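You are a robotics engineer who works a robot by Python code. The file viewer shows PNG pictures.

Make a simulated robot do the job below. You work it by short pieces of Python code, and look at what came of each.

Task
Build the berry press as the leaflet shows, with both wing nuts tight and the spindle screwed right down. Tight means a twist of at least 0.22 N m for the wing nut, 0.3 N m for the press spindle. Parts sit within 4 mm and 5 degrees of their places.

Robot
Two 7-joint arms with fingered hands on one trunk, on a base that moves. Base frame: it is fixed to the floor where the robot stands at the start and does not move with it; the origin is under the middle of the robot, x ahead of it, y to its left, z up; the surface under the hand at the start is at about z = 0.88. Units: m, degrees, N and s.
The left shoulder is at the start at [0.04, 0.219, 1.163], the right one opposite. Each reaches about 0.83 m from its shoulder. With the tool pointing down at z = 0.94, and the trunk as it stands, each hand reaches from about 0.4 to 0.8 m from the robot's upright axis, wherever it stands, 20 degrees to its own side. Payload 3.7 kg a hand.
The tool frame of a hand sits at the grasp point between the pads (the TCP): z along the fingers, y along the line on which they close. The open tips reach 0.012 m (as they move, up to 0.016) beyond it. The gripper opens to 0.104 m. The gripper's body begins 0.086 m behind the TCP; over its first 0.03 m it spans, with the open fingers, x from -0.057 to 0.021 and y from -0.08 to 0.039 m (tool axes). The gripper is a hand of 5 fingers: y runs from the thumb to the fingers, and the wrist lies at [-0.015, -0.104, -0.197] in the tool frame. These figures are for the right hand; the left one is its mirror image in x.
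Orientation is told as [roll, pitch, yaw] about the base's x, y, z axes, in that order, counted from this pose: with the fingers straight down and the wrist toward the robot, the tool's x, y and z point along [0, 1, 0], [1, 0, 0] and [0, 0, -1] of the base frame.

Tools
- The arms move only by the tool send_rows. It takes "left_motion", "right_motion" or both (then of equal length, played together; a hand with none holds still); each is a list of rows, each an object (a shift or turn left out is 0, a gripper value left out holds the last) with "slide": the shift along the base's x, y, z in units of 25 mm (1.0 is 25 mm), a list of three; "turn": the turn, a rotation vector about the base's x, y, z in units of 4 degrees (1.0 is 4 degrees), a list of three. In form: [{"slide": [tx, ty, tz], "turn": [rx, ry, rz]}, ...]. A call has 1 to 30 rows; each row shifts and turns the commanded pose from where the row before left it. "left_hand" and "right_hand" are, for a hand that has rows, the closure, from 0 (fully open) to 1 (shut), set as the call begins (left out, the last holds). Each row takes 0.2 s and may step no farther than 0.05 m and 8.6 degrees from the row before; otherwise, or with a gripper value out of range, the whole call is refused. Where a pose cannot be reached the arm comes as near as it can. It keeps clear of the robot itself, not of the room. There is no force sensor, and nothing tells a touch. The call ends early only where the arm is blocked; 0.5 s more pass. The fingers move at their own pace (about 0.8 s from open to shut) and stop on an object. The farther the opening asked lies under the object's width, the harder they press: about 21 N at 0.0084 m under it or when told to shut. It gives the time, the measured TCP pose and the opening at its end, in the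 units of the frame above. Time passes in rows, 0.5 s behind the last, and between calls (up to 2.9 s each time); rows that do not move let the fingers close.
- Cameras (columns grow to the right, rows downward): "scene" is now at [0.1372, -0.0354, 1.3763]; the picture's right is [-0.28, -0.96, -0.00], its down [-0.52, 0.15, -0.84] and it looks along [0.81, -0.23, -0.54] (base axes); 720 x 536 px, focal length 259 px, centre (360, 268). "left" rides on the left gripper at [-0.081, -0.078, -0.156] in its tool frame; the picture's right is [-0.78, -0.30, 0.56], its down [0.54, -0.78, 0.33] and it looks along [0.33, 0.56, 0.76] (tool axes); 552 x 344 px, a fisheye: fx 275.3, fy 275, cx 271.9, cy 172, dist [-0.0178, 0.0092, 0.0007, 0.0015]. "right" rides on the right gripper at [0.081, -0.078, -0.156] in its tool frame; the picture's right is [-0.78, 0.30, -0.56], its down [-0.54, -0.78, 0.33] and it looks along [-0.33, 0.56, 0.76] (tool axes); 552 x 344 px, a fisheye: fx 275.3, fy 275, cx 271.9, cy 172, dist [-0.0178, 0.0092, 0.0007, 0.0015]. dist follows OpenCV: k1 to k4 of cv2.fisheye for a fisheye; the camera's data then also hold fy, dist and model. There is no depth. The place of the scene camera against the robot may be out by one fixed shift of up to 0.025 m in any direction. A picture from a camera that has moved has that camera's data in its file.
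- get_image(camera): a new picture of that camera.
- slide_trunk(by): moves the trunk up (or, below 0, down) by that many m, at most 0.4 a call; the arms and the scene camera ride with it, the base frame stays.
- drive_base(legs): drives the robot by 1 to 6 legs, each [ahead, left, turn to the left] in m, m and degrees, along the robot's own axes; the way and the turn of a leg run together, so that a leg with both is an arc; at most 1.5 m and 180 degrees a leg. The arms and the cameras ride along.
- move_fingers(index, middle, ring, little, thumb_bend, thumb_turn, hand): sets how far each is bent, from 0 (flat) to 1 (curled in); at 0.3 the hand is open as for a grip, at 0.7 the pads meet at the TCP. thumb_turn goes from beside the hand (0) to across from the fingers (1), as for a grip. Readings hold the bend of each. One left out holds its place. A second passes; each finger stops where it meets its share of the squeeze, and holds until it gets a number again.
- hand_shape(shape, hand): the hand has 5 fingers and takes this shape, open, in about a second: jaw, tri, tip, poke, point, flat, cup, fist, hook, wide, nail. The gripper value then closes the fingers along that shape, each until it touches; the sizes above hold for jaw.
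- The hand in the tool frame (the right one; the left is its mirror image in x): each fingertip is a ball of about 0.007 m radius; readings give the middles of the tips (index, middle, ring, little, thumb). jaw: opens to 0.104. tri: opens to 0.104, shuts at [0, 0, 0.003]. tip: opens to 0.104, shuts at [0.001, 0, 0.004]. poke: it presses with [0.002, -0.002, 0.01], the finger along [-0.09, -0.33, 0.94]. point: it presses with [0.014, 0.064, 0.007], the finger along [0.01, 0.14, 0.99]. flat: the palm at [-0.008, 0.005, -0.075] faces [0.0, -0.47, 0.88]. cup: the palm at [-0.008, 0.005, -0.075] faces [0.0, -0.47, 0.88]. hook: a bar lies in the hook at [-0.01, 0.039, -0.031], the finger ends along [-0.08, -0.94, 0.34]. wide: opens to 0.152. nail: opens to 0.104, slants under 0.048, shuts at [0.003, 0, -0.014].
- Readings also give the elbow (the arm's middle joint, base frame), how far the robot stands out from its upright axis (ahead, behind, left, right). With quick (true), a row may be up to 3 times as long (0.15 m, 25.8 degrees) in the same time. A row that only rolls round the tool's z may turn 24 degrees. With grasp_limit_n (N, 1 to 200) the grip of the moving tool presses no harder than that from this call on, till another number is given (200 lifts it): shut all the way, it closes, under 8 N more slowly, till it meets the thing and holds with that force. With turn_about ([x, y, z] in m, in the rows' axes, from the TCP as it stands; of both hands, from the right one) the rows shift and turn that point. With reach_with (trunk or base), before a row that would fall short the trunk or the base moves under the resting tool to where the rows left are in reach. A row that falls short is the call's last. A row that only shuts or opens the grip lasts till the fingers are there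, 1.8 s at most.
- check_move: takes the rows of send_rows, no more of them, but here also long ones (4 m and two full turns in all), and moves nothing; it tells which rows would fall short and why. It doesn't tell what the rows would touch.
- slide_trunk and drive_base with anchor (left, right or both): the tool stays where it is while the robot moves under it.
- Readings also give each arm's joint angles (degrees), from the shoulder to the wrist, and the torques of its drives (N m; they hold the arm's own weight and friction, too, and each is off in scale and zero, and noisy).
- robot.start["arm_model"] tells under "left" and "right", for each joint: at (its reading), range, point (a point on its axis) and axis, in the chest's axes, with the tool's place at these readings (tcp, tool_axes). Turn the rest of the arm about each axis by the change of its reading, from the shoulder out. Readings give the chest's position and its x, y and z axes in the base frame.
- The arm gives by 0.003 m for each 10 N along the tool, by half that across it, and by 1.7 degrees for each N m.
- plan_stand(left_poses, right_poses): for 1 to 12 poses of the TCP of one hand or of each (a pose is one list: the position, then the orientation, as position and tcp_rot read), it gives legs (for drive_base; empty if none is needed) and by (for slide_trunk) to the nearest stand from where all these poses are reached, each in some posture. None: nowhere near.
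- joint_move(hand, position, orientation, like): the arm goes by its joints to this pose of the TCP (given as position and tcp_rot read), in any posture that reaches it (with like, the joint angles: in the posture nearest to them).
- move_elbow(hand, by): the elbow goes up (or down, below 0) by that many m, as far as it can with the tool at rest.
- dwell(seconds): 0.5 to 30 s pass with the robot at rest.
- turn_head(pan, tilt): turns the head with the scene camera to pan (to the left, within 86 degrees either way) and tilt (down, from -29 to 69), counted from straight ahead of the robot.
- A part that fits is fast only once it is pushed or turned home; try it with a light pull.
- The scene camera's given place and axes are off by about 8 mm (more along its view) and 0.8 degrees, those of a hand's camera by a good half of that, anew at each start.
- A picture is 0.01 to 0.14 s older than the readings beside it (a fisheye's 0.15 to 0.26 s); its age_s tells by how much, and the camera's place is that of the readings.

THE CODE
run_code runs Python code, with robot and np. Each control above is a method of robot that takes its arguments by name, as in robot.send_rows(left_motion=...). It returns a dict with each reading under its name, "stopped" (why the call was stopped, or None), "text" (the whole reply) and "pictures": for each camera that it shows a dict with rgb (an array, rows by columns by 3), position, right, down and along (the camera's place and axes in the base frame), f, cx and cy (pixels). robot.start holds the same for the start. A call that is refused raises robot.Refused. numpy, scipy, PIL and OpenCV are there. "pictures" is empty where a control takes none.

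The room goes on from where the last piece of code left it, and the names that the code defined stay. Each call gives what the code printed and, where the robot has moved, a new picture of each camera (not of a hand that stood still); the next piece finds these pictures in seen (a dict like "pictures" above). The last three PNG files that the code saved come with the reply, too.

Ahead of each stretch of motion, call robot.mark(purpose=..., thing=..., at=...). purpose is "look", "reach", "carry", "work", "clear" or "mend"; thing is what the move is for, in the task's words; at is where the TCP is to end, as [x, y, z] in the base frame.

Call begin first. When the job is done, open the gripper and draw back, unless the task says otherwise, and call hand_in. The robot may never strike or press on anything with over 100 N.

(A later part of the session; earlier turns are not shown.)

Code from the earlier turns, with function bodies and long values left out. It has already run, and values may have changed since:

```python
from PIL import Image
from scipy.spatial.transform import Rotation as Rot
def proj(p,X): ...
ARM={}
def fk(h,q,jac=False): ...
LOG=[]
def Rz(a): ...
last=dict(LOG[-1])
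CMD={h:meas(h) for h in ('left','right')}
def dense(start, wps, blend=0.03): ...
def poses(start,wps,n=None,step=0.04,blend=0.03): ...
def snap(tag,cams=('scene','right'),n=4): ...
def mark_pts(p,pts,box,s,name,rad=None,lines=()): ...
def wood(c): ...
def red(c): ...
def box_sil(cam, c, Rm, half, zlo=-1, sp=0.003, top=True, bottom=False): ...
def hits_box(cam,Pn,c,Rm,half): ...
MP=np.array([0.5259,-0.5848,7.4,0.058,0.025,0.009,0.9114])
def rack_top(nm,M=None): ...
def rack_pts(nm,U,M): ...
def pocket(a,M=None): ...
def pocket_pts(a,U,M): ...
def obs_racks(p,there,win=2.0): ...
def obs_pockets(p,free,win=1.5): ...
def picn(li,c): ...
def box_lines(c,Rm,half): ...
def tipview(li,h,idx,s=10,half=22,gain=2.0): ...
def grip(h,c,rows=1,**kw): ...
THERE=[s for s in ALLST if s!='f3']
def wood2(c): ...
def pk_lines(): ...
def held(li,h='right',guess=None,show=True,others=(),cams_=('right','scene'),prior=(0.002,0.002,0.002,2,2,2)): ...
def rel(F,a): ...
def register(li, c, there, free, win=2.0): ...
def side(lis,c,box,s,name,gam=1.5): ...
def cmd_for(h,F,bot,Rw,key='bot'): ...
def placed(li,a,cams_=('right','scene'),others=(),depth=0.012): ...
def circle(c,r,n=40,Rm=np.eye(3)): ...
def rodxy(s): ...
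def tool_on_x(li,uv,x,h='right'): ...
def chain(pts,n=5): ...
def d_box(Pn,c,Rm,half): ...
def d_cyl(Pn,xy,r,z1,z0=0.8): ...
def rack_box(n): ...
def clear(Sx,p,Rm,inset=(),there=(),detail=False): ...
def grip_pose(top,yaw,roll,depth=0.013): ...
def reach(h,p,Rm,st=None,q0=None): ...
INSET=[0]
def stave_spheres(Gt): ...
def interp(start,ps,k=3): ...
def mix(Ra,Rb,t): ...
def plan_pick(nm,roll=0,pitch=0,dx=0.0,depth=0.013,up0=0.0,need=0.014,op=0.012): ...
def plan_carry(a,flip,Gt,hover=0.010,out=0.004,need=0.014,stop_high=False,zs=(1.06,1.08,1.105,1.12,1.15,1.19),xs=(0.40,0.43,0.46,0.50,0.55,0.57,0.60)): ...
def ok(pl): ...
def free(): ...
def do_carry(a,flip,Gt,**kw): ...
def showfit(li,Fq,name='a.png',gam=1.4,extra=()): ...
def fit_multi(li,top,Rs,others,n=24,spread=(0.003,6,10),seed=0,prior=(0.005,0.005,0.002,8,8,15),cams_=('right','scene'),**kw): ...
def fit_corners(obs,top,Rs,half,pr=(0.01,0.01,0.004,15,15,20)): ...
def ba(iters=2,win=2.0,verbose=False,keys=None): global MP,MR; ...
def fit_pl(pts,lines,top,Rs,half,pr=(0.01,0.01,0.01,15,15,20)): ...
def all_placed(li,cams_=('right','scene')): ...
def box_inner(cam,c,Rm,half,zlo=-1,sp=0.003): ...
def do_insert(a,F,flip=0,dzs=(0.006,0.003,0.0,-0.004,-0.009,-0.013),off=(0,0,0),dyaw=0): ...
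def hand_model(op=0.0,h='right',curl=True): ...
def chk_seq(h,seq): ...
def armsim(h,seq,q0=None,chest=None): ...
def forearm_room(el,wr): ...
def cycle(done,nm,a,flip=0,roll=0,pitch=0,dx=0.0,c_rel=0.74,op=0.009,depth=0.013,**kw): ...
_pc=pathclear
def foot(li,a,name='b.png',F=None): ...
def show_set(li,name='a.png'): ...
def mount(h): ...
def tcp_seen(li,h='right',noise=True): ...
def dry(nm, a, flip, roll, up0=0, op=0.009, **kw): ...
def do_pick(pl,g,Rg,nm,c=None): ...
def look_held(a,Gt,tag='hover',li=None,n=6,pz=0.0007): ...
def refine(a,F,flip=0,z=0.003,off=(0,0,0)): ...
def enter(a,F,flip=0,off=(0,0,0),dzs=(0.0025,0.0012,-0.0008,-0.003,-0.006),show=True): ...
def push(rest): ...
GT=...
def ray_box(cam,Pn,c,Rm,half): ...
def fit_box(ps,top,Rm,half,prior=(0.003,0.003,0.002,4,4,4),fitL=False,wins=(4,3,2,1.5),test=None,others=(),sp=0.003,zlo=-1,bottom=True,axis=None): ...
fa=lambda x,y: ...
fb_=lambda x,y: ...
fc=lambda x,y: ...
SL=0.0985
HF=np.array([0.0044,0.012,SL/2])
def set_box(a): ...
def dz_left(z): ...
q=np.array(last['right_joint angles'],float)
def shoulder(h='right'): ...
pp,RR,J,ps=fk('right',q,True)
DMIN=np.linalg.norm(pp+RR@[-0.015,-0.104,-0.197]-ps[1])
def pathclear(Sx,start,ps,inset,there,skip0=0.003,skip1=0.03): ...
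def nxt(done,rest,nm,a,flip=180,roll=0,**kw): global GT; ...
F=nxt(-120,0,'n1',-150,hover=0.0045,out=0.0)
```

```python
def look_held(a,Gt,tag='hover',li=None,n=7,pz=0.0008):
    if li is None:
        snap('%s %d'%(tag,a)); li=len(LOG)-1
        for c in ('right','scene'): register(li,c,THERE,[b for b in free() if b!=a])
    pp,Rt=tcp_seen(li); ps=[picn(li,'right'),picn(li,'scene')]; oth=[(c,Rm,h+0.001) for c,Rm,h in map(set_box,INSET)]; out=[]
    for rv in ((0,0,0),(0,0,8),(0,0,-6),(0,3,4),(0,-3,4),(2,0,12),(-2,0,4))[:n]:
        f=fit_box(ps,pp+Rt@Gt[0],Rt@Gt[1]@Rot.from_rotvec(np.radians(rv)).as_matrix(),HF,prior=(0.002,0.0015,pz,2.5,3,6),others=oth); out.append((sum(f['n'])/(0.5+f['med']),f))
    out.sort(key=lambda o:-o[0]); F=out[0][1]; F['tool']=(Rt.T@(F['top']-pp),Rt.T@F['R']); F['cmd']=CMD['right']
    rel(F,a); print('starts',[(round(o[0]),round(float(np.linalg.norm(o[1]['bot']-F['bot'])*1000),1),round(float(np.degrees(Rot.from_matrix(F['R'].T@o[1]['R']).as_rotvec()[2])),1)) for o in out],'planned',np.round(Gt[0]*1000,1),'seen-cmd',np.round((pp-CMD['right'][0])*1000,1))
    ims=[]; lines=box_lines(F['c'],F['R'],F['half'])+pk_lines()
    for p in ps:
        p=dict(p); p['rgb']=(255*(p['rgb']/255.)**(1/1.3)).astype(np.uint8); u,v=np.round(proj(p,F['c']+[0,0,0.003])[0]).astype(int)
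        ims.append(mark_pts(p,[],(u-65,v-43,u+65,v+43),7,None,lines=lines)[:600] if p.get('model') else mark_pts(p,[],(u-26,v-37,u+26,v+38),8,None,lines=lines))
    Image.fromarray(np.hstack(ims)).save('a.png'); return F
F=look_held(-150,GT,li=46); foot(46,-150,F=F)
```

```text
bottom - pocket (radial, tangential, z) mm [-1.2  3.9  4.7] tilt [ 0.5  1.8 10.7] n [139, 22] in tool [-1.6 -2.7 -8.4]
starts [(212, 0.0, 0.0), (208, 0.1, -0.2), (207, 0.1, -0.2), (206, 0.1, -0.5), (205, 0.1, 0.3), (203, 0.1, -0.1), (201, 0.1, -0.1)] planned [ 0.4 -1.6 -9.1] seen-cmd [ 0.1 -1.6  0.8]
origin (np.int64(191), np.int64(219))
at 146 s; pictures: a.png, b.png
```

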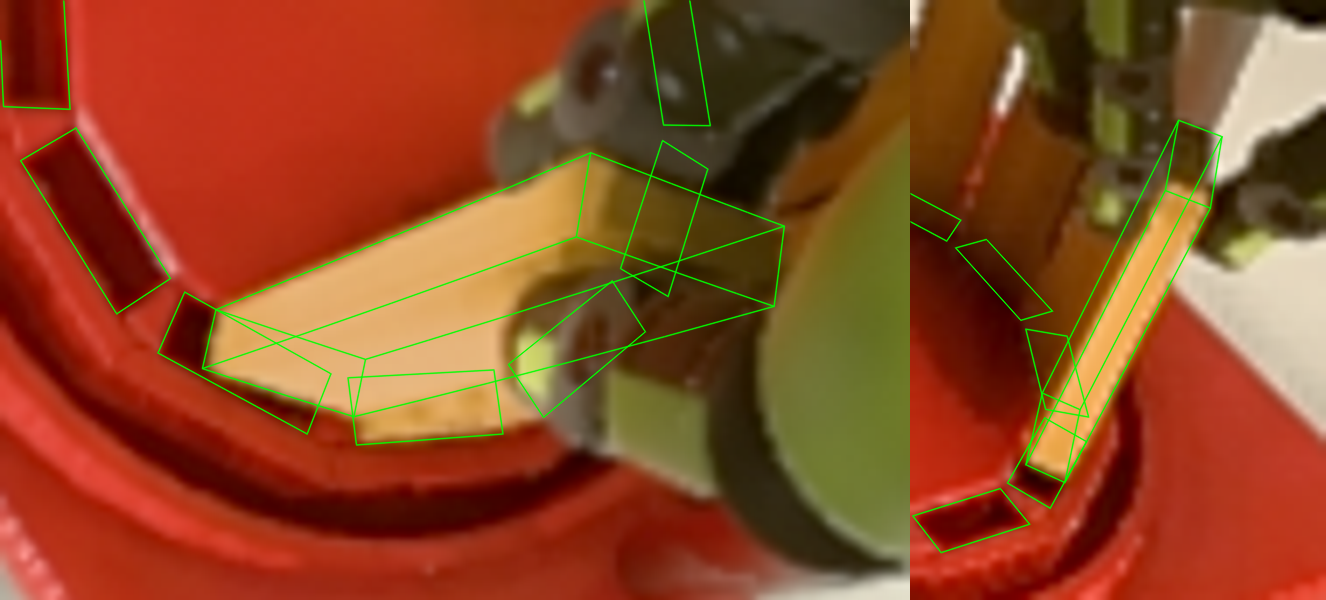

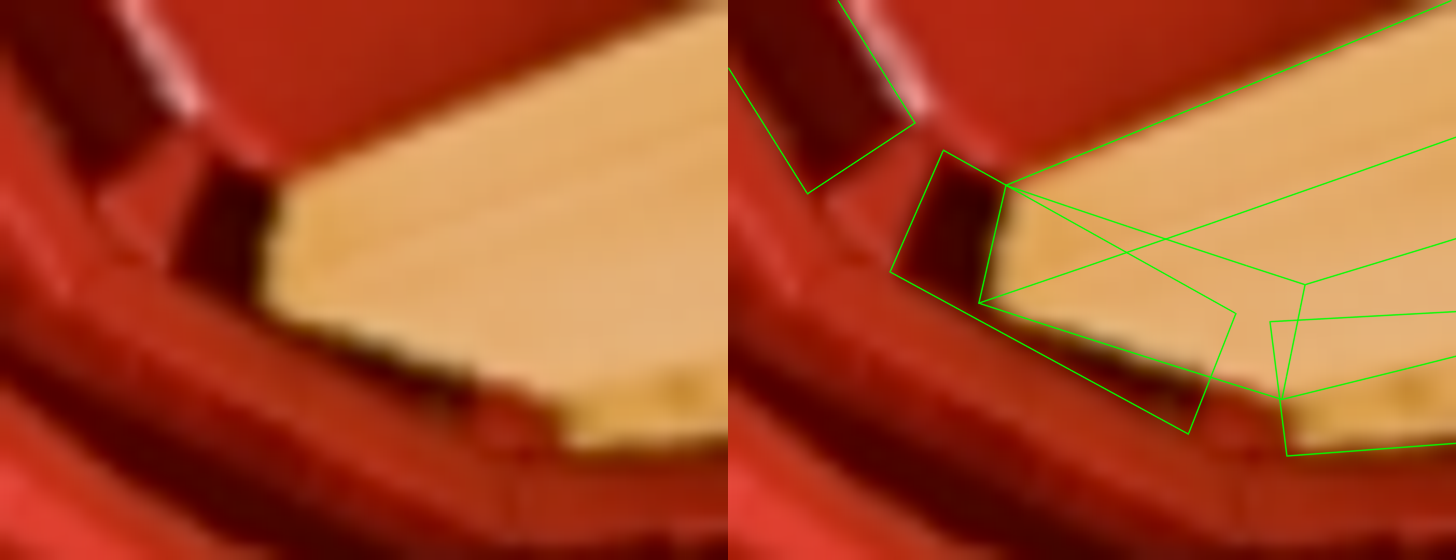

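```python
F=refine(-150,F,180,z=0.003)
```

```text
right t 147.3 at [ 0.4795 -0.616   1.0086] rot [0.2, -1.1, 26.6] meas-cmd mm [ 0.  -0.7  1.5] deg [-0.1 -0.2 -0.2] open 0.0 q [106  99 -96 126  89 -62   8]
tips [[0.0097, 0.008, 0.0059], [-0.0077, 0.0075, 0.0031], [0.0017, -0.0112, 0.0044]]
LOG 47 hover -150
right reg 48 [ 0.8 -0.2  0.3] [0.02 0.09 0.01]
scene reg 173 [-0.  -0.1 -0. ] [ 0.01 -0.   -0.01]
bottom - pocket (radial, tangential, z) mm [-0.1 -2.1  4.6] tilt [  0.2  -2.4 -11.9] n [128, 55] in tool [ 0.3 -0.2 -8.7]
starts [(278, 0.0, 0.0), (274, 0.0, 0.2), (132, 0.2, 4.5)] planned [-1.6 -2.7 -8.4] seen-cmd [ 0.5 -0.2  2.1]
origin (np.int64(194), np.int64(222))
at 147 s; pictures: scene, right, a.png, b.png
```

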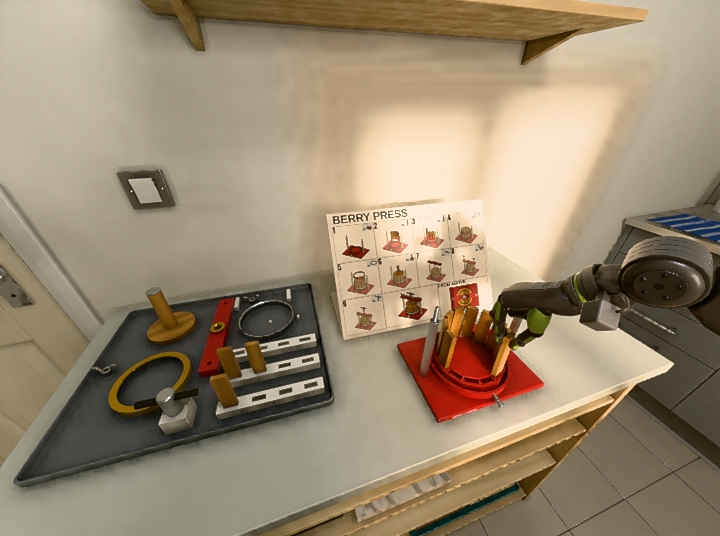

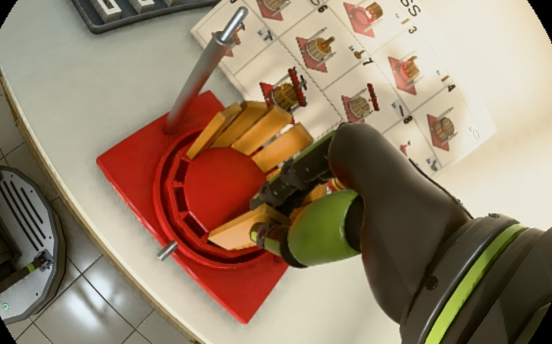

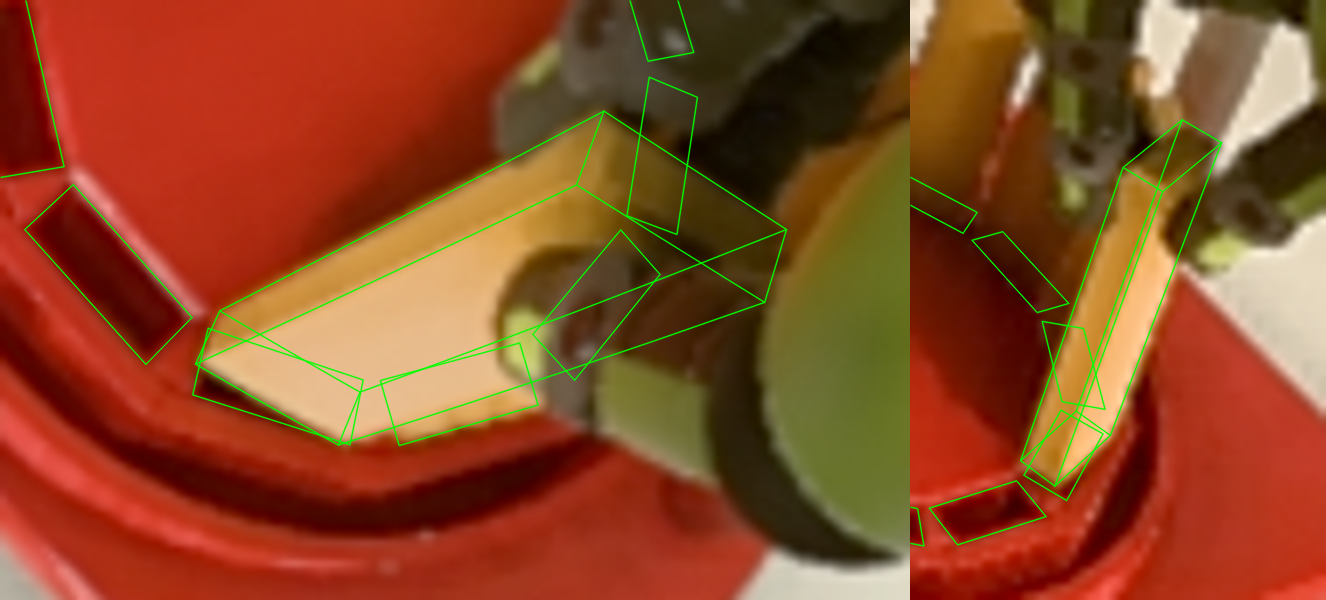

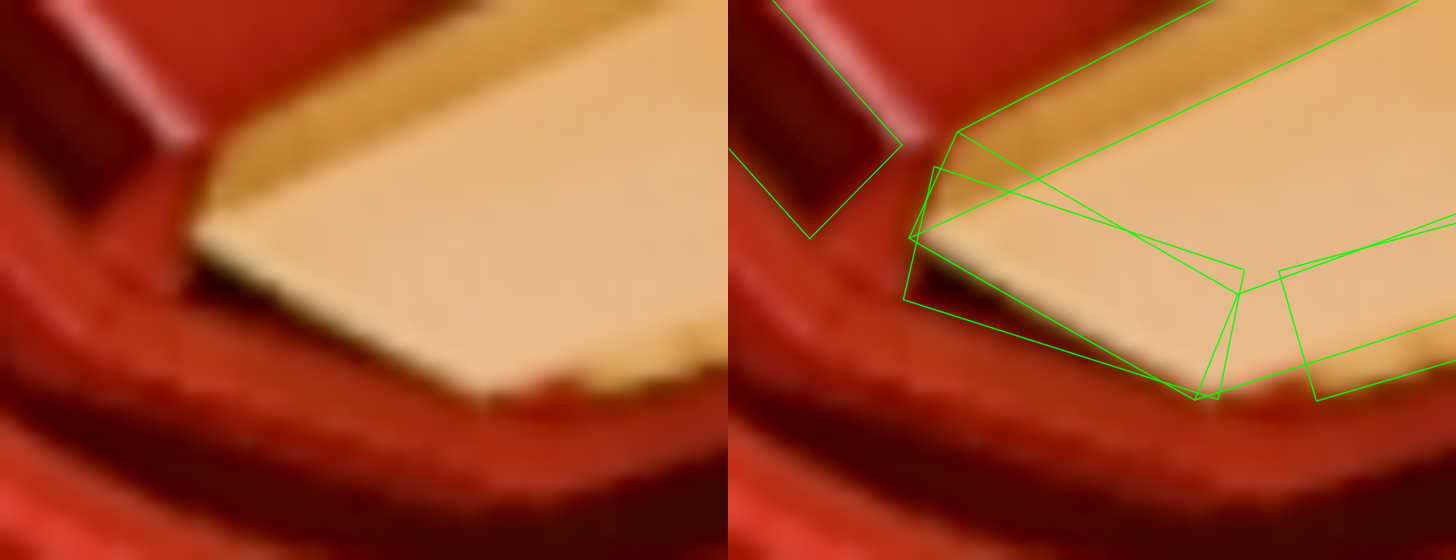

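```python
F=refine(-150,F,180,z=0.0032,off=(0,-0.0003,0)); print(last['right_bend'])
```

```text
right t 148.2 at [ 0.4771 -0.6193  1.0079] rot [1.1, -3.4, 38.7] meas-cmd mm [-0.4 -0.3  2.1] deg [0.3 0.1 0. ] open 0.0 q [ 112  101 -101  121  100  -61  -12]
tips [[0.0102, 0.0083, 0.0052], [-0.0082, 0.0084, 0.0038], [0.0009, -0.0115, 0.0039]]
LOG 48 hover -150
right reg 50 [-0.7  1.  -0.2] [-0.11 -0.06  0.  ]
scene reg 173 [-0.  -0.1 -0.2] [0.01 0.01 0.  ]
bottom - pocket (radial, tangential, z) mm [ 0.6 -0.5  2.8] tilt [-0.7 -0.1  1.3] n [141, 28] in tool [-0.1 -0.1 -8.9]
starts [(243, 0.0, 0.0), (243, 0.0, 0.2), (243, 0.0, 0.3)] planned [ 0.3 -0.2 -8.7] seen-cmd [ 0.4 -0.8  1.5]
origin (np.int64(194), np.int64(221))
[0.65, 0.69, 1.0, 1.0, 0.69, 1.0]
at 148 s; pictures: scene, right, a.png, b.png
```

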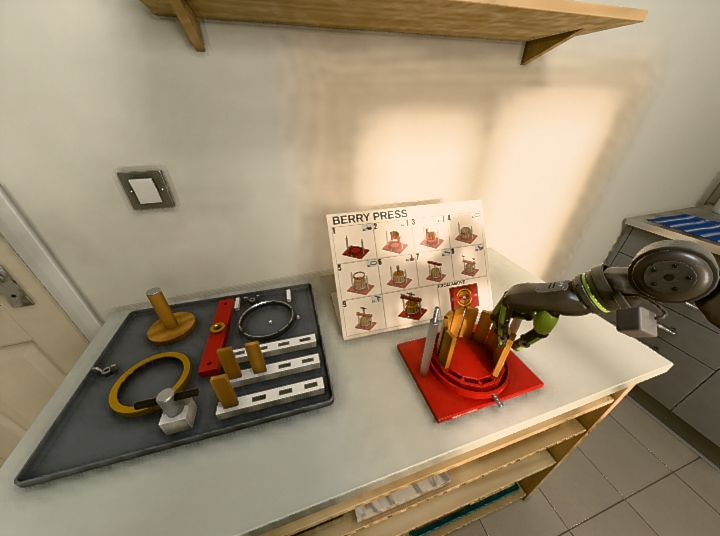

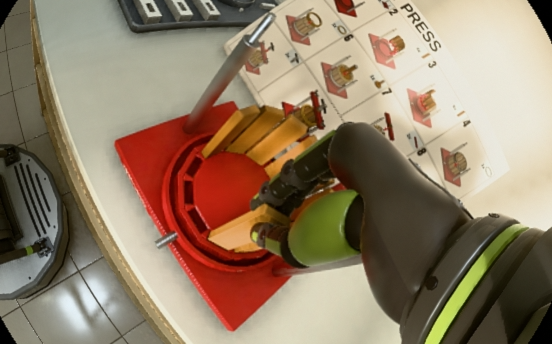

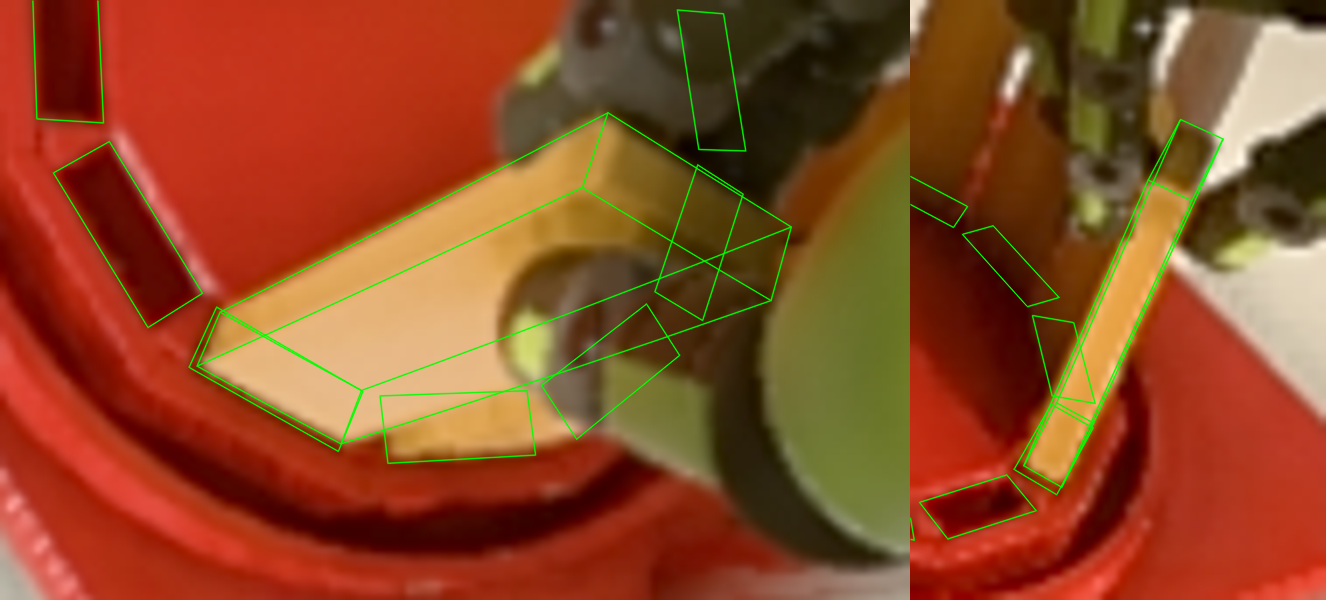

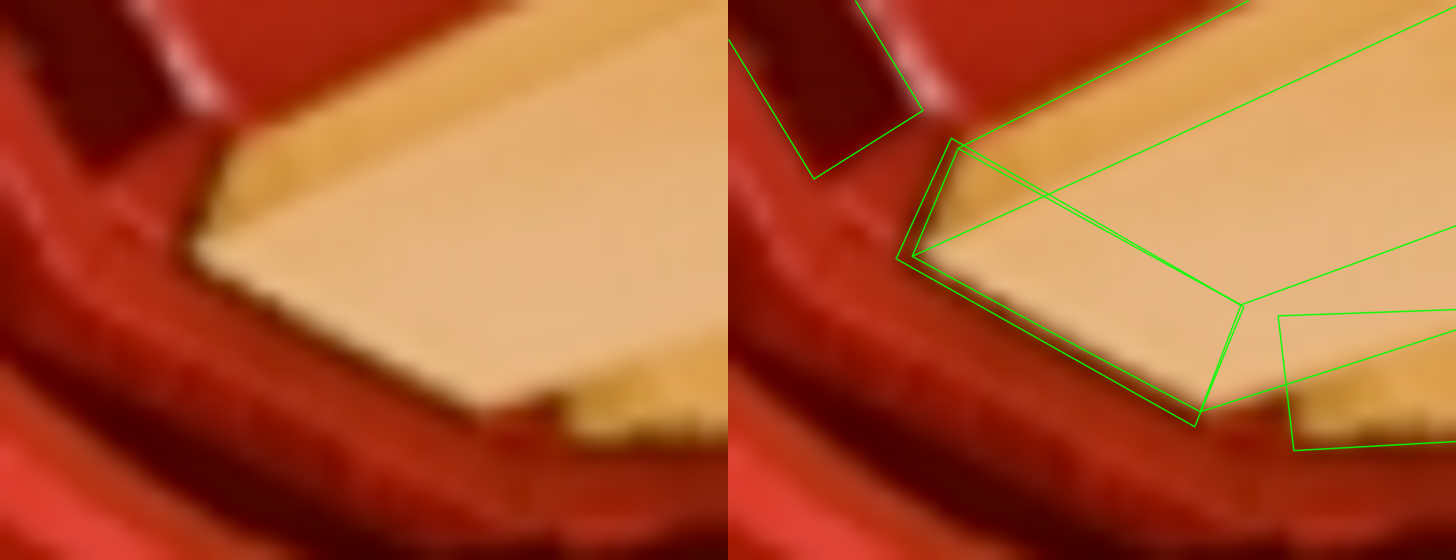

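```python
rest=enter(-150,F,180,off=(0.0001,-0.0001,0),dzs=(0.002,0.0003,-0.002,-0.005,-0.008))
```

```text
right t 149.5 at [ 0.478  -0.6188  0.9962] rot [0.3, -3.5, 37.7] meas-cmd mm [ 0.4 -0.3  1.2] deg [ 0.1 -0.   0.1] open 0.0 q [ 110  101 -102  122   98  -59  -11]
tips [[0.0102, 0.0083, 0.0052], [-0.0085, 0.009, 0.0038], [-0.0001, -0.0109, 0.0026]]
LOG 49 in -150
right reg 50 [ 0.4 -0.5  0.1] [0.05 0.05 0.02]
scene reg 171 [-0. -0. -0.] [ 0.01  0.   -0.  ]
foot if it did not slip [-0.9 -0.4 -8.1]
at 150 s; pictures: scene, right, a.png
```

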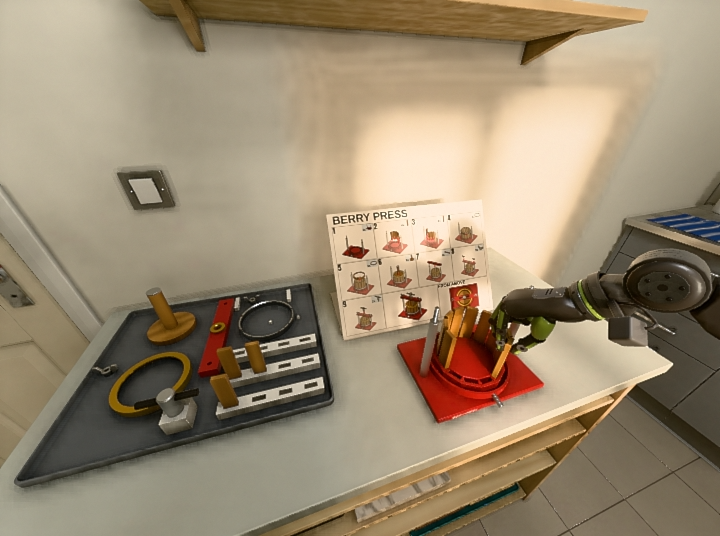

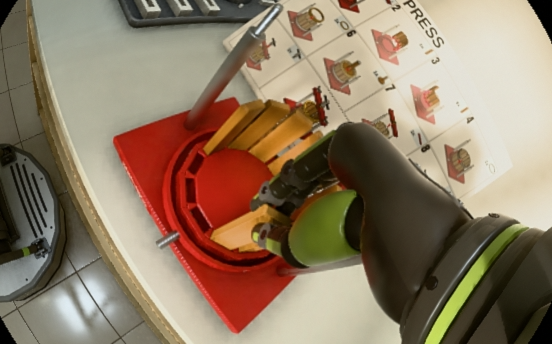

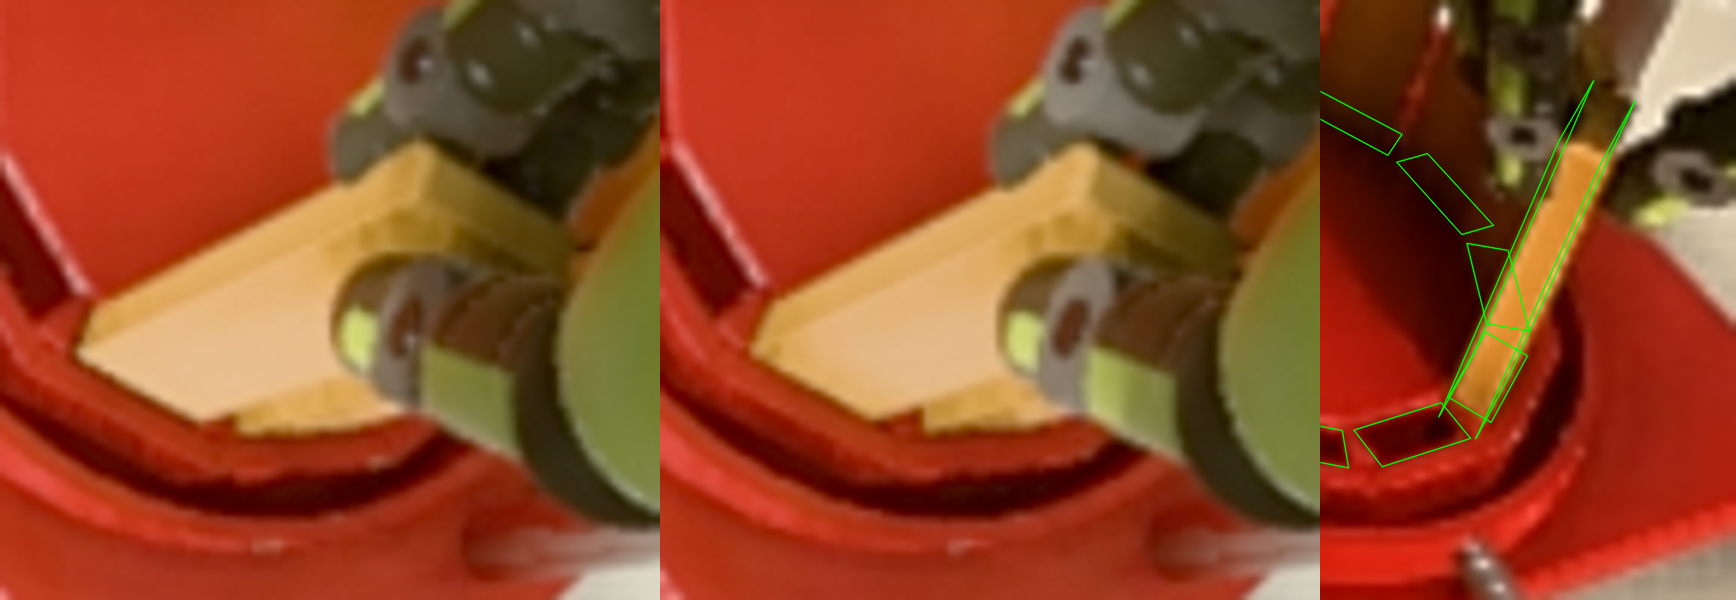

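```python
def plan_carry(a,flip,Gt,hover=0.010,out=0.004,tang=0.0,need=0.014,stop_high=False,zs=(1.06,1.08,1.11,1.125,1.15,1.19),xs=(0.40,0.43,0.445,0.46,0.50,0.55,0.57,0.60)):
    st=CMD['right']; Rs=Rz(MP[2]+a+flip); Rm=Rs@Gt[1].T
    hp=pocket(a)+Rz(MP[2]+a)@[out,tang,hover+SL]-Rm@Gt[0]
    pre=[(st[0]+[0,0,0.004],st[1]),(st[0]+[0,0,0.016],st[1])]; s0=pre[-1]
    Sx=np.r_[hand_model(0),stave_spheres(Gt)]; best=None
    for z in zs:
        for xv in xs:
          for z0 in (1.02,1.06,1.1):
           for ro in (0.0,0.02):
            ze=min(z,1.12)
            wp=[(np.r_[st[0][:2],z0],st[1]),((xv,-0.46,z),mix(st[1],Rm,0.8)),(np.r_[hp[:2],ze]+Rz(MP[2]+a)@[ro,0,0],Rm),(hp+[0,0,0.012]+Rz(MP[2]+a)@[ro*0.15,0,0],Rm),(hp,Rm)]
            ln=dense(s0,wp,0.025)[2]+0.3*np.linalg.norm(np.diff([s0[0]]+[w[0] for w in wp],axis=0),axis=1).sum()-ro*2
            if best and ln>best[0]: continue
            ps=poses(s0,wp,step=0.042,blend=0.025); c=pathclear(Sx,st,pre+ps,INSET,THERE,0.02,0.028)
            if c[1]>need and c[0]>0.001: best=(ln,pre+ps,c,z0,z,xv,ro)
    print('carry',a,'clear mm',np.round(np.array(best[2])*1000,1),'via',best[3:],'rows',len(best[1])); return {'right':best[1]},hp,Rm
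F=nxt(-150,0.0075,'m1',180,hover=0.004,out=0.0005,tang=-0.0012)
```

```text
right t 150.2 at [ 0.4777 -0.6194  0.988 ] rot [0.3, -3.5, 37.7] meas-cmd mm [ 0.1 -0.9  0.5] deg [ 0.1 -0.   0.1] open 0.0 q [ 109  101 -103  122   97  -57  -11]
pick m1 clear mm [ 3.8 28.3] via (1.05, 0.6) rows 18
carry 180 clear mm [ 4.3 39.3] via (1.02, 1.11, 0.46, 0.02) rows 19
29 every row is in reach
right t 155.7 at [ 0.5728 -0.1564  0.9734] rot [0.0, 0.0, 6.0] meas-cmd mm [0.5 0.6 1.3] deg [ 0.   0.  -0.1] open 0.0254 q [ 103    4 -104   88   66  -75   92]
right reg 106 [-1.4  0.2 -0.2] [-0.02 -0.08 -0.02]
seen-cmd [0.3 0.8 0.5]
right t 157.0 at [ 0.5729 -0.1564  0.9735] rot [0.0, 0.0, 6.0] meas-cmd mm [0.6 0.6 1.4] deg [ 0.   0.  -0.1] open 0.0062 q [ 103    4 -104   88   66  -75   92]
tips [[0.009, 0.0086, 0.0038], [-0.0081, 0.0096, 0.0038], [0.0004, -0.0098, 0.0037]] bend [0.68, 0.68, 0.96, 0.97, 0.68, 1.0]
carry 180 clear mm [ 5.  39.5] via (1.02, 1.11, 0.46, 0.02) rows 19
right t 161.8 at [ 0.4693 -0.591   1.0093] rot [-0.1, -3.0, 7.4] meas-cmd mm [ 1.8 -0.6  1.3] deg [-0.1 -0.2 -0.1] open 0.0061 q [ 116   98 -104  138   70  -70   43]
tips [[0.009, 0.0086, 0.0038], [-0.0096, 0.0094, 0.0028], [0.0001, -0.0114, 0.0027]]
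LOG 51 hover 180
right reg 36 [0.4 0.7 0. ] [-0.07  0.05 -0.02]
scene reg 111 [-0.  -0.1 -0.1] [ 0.01  0.   -0.  ]
bottom - pocket (radial, tangential, z) mm [-3.   0.3  4.5] tilt [-0.4  0.  -0.1] n [107, 61] in tool [-0.4  1.  -9.4]
starts [(229, 0.0, 0.0), (151, 1.4, 11.8), (126, 7.9, 0.6), (124, 6.2, 3.5), (124, 7.6, 11.7), (123, 8.1, -7.4), (113, 5.3, -7.1)] planned [-0.4 -1.7 -9.4] seen-cmd [ 1.1 -2.1  0.4]
origin (np.int64(191), np.int64(221))
at 162 s; pictures: scene, right, a.png, b.png
```

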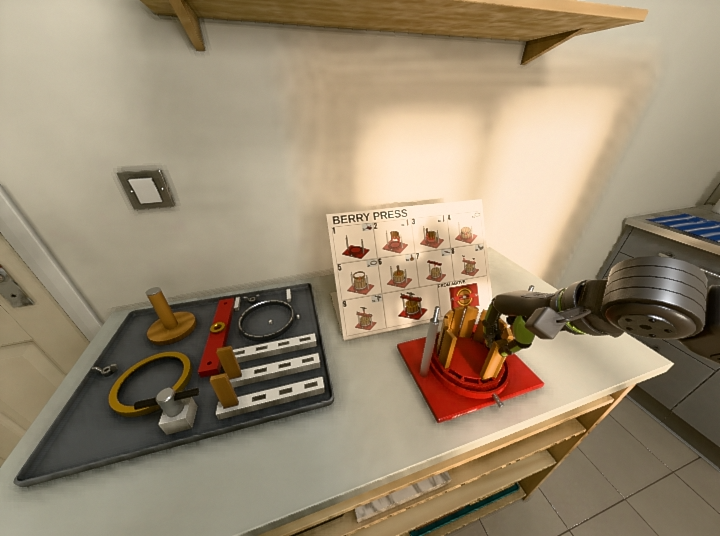

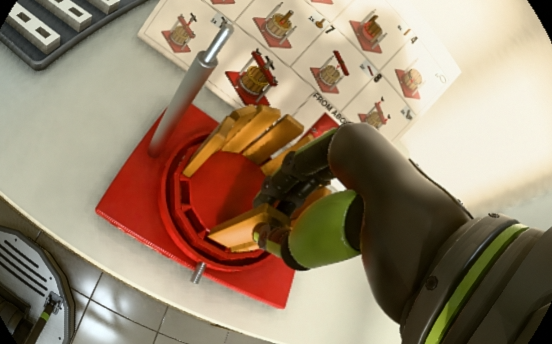

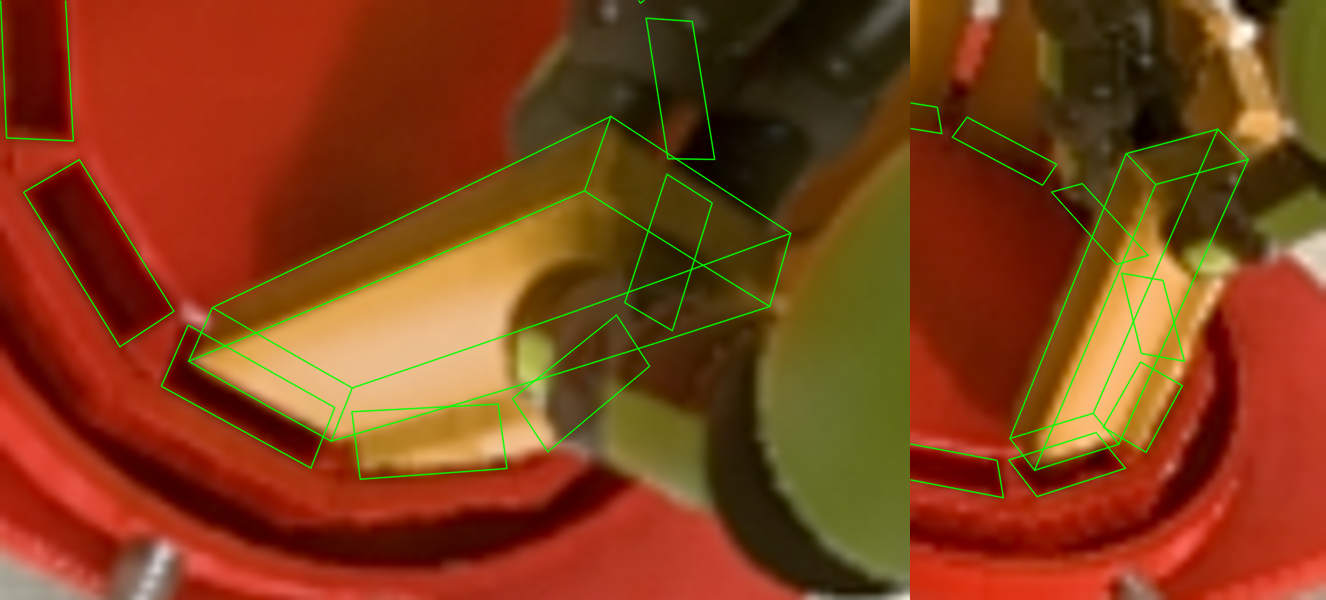

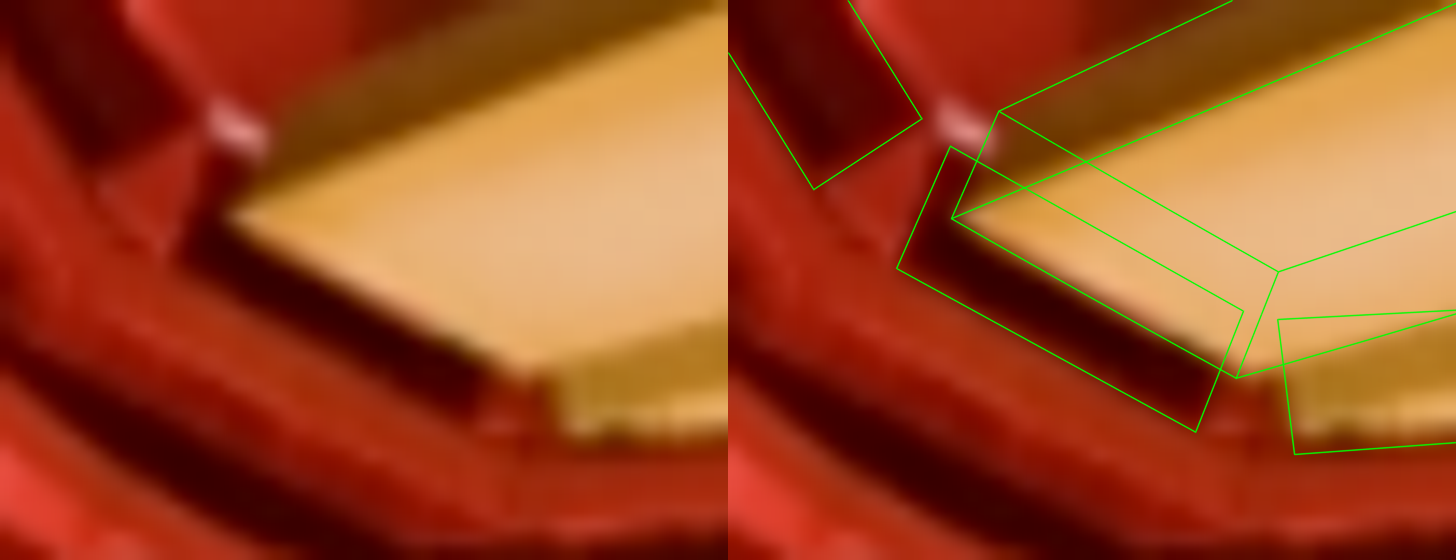

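```python
rest=enter(180,F,180,off=(0.0001,-0.0001,0),dzs=(0.004,0.0028,0.001,-0.0012,-0.004,-0.008))
```

```text
right t 163.5 at [ 0.4651 -0.5911  0.9966] rot [-0.2, -2.9, 7.7] meas-cmd mm [ 0.8 -1.2  1.1] deg [ 0.2 -0.1  0.1] open 0.0061 q [ 114   99 -105  139   67  -68   44]
tips [[0.009, 0.0086, 0.0038], [-0.0096, 0.0094, 0.0028], [0.0001, -0.0114, 0.0027]]
LOG 52 in 180
right reg 36 [-1.2 -0.6 -0.3] [ 0.05 -0.12  0.03]
scene reg 112 [-0. -0. -0.] [ 0.01 -0.   -0.01]
foot if it did not slip [ 0.  -2.5 -7. ]
at 163 s; pictures: scene, right, a.png
```

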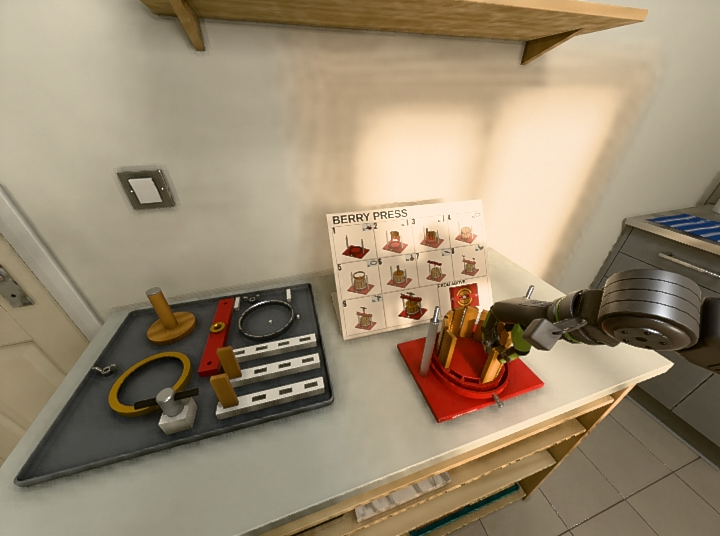

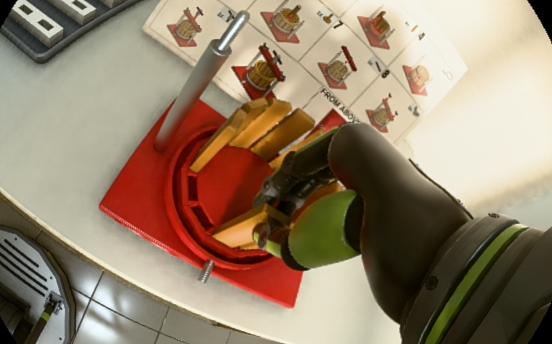

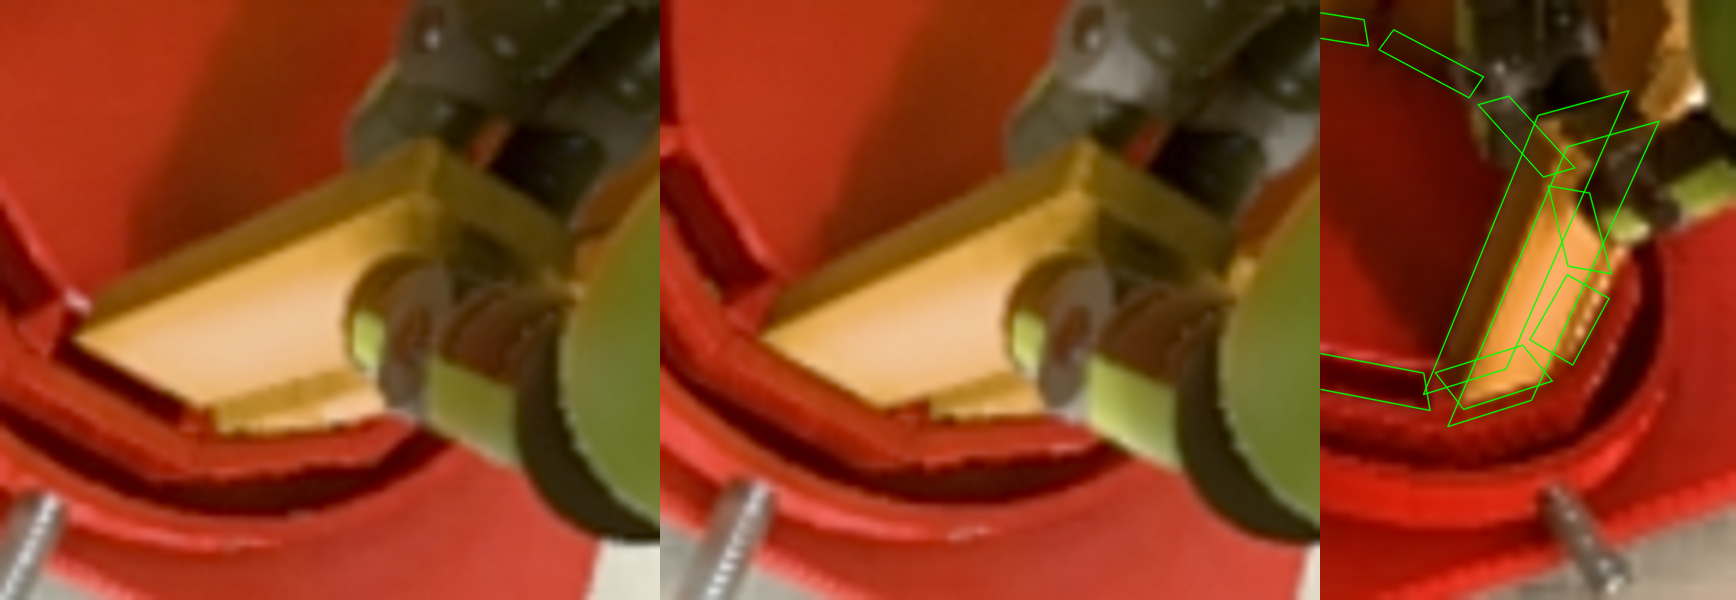

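```python
F=nxt(180,0.0078,'n0',150,hover=0.004,out=0.002,tang=-0.0012)
```

```text
right t 164.2 at [ 0.464  -0.5895  0.989 ] rot [-0.2, -2.9, 7.7] meas-cmd mm [-0.3  0.4  1.3] deg [ 0.2 -0.1  0.1] open 0.0062 q [ 113   99 -106  140   66  -67   45]
pick n0 clear mm [ 1.5 22.7] via (1.09, 0.46) rows 19
carry 150 clear mm [ 4.1 22.7] via (1.02, 1.06, 0.46, 0.02) rows 17
27 every row is in reach
right t 170.1 at [ 0.5095 -0.1165  0.9722] rot [-0.1, -0.1, 6.2] meas-cmd mm [ 2.  -0.7  0.1] deg [-0.1 -0.1  0.1] open 0.0252 q [ 98  -3 -97  92  61 -86  98]
right reg 37 [ 0.5  1.  -0.3] [-0.08  0.03 -0.05]
seen-cmd [ 1.1 -0.1  0.5]
right t 171.4 at [ 0.5097 -0.1165  0.9721] rot [-0.1, -0.1, 6.2] meas-cmd mm [ 2.2 -0.7  0. ] deg [-0.1 -0.1  0.1] open 0.0069 q [ 98  -3 -97  92  61 -86  98]
tips [[0.009, 0.0106, 0.0042], [-0.0093, 0.0107, 0.0038], [-0.0004, -0.0094, 0.0043]] bend [0.67, 0.68, 0.96, 0.97, 0.68, 1.0]
carry 150 clear mm [ 4.4 28.3] via (1.02, 1.08, 0.46, 0.02) rows 18
right t 176.2 at [ 0.4722 -0.5628  1.0096] rot [0.0, -3.0, -22.7] meas-cmd mm [ 1.4 -1.   1.6] deg [-0.1 -0.2 -0.2] open 0.0063 q [106  79 -97 143  59 -95  91]
tips [[0.008, 0.01, 0.0038], [-0.0097, 0.0112, 0.0035], [-0.0001, -0.0094, 0.003]]
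LOG 54 hover 150
right reg 18 [-0.6 -0.5 -0.1] [ 0.05 -0.05  0.02]
scene reg 60 [ 0.  -0.1 -0.1] [0.01 0.01 0.01]
bottom - pocket (radial, tangential, z) mm [-3.9  1.6  6.1] tilt [0.3 4.3 2.9] n [61, 59] in tool [-1.3 -4.8 -9.8]
starts [(155, 0.0, 0.0), (146, 0.6, -2.8), (143, 5.8, 0.1), (143, 8.1, 10.7), (130, 1.5, -7.7), (114, 15.9, -15.3), (113, 2.5, -11.4)] planned [ 0.1 -2.  -9.5] seen-cmd [ 1.  -1.6  1.7]
origin (np.int64(192), np.int64(222))
at 176 s; pictures: scene, right, a.png, b.png
```

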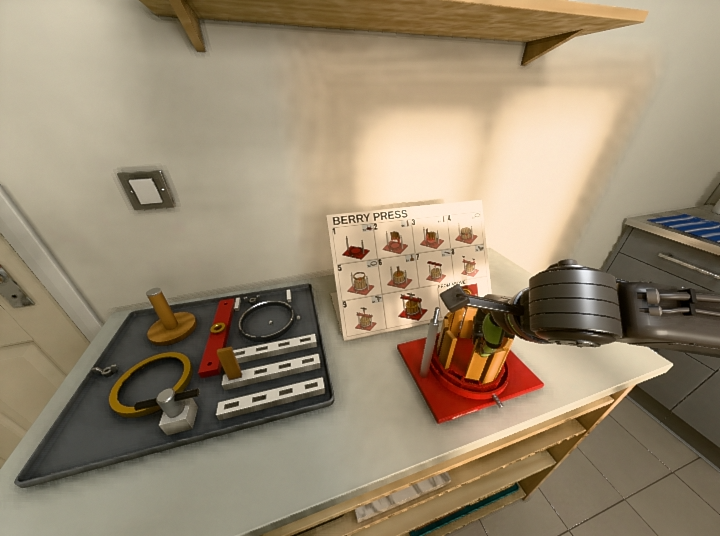

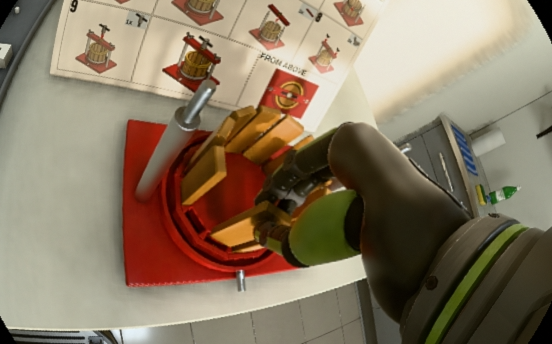

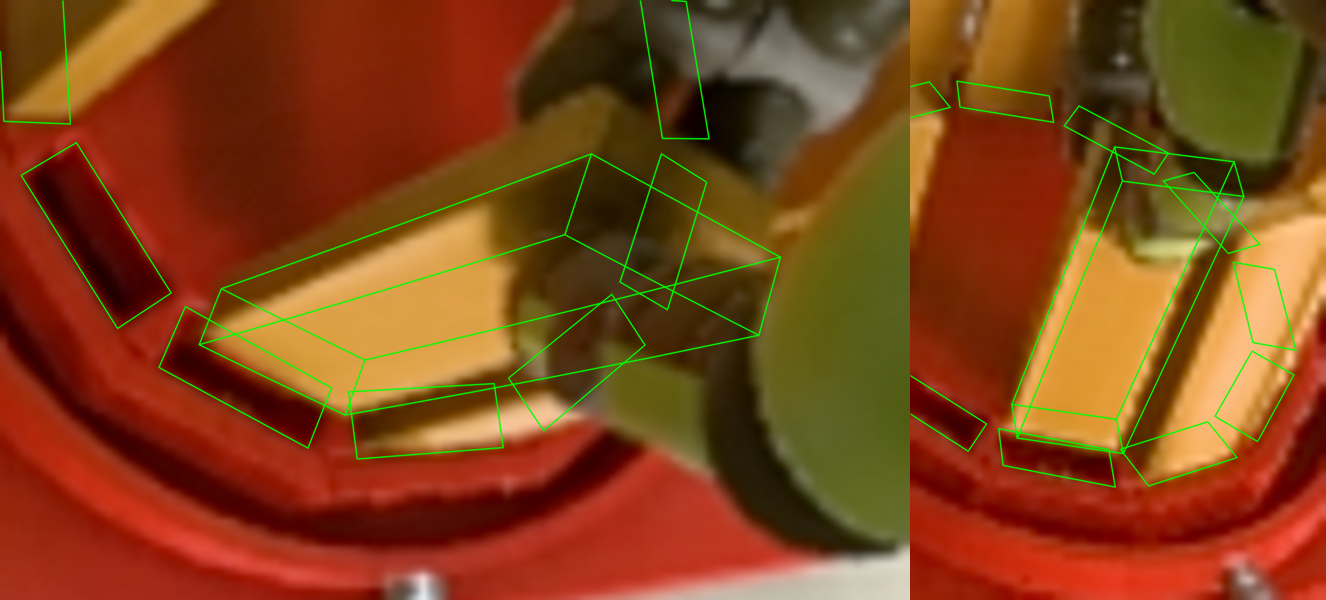

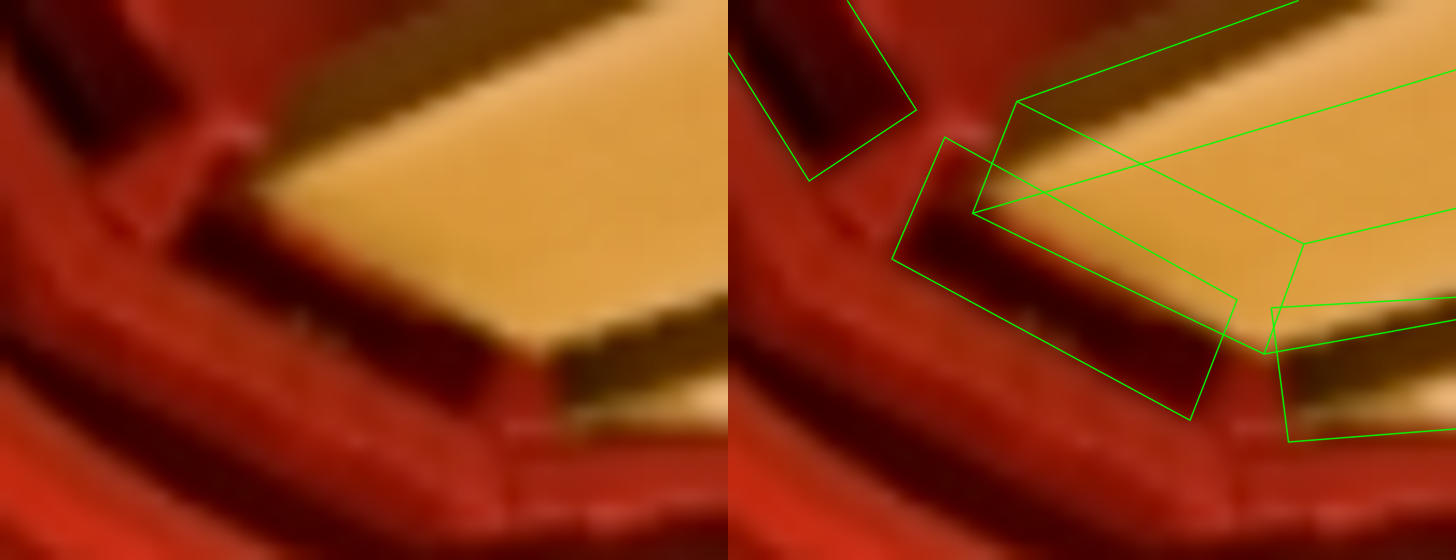

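```python
li=len(LOG)-1
p=dict(picn(li,'right')); p['rgb']=(255*(p['rgb']/255.)**(1/1.5)).astype(np.uint8)
im=mark_pts(p,[],(200,195,300,265),12,'a.png')
p2=dict(picn(li,'scene')); 
u,v=np.round(proj(p2,F['c'])[0]).astype(int); print(u,v)
im=mark_pts(p2,[],(u-26,v-37,u+26,v+38),12,'b.png')
```

```text
479 362
at 176 s; pictures: a.png, b.png
```

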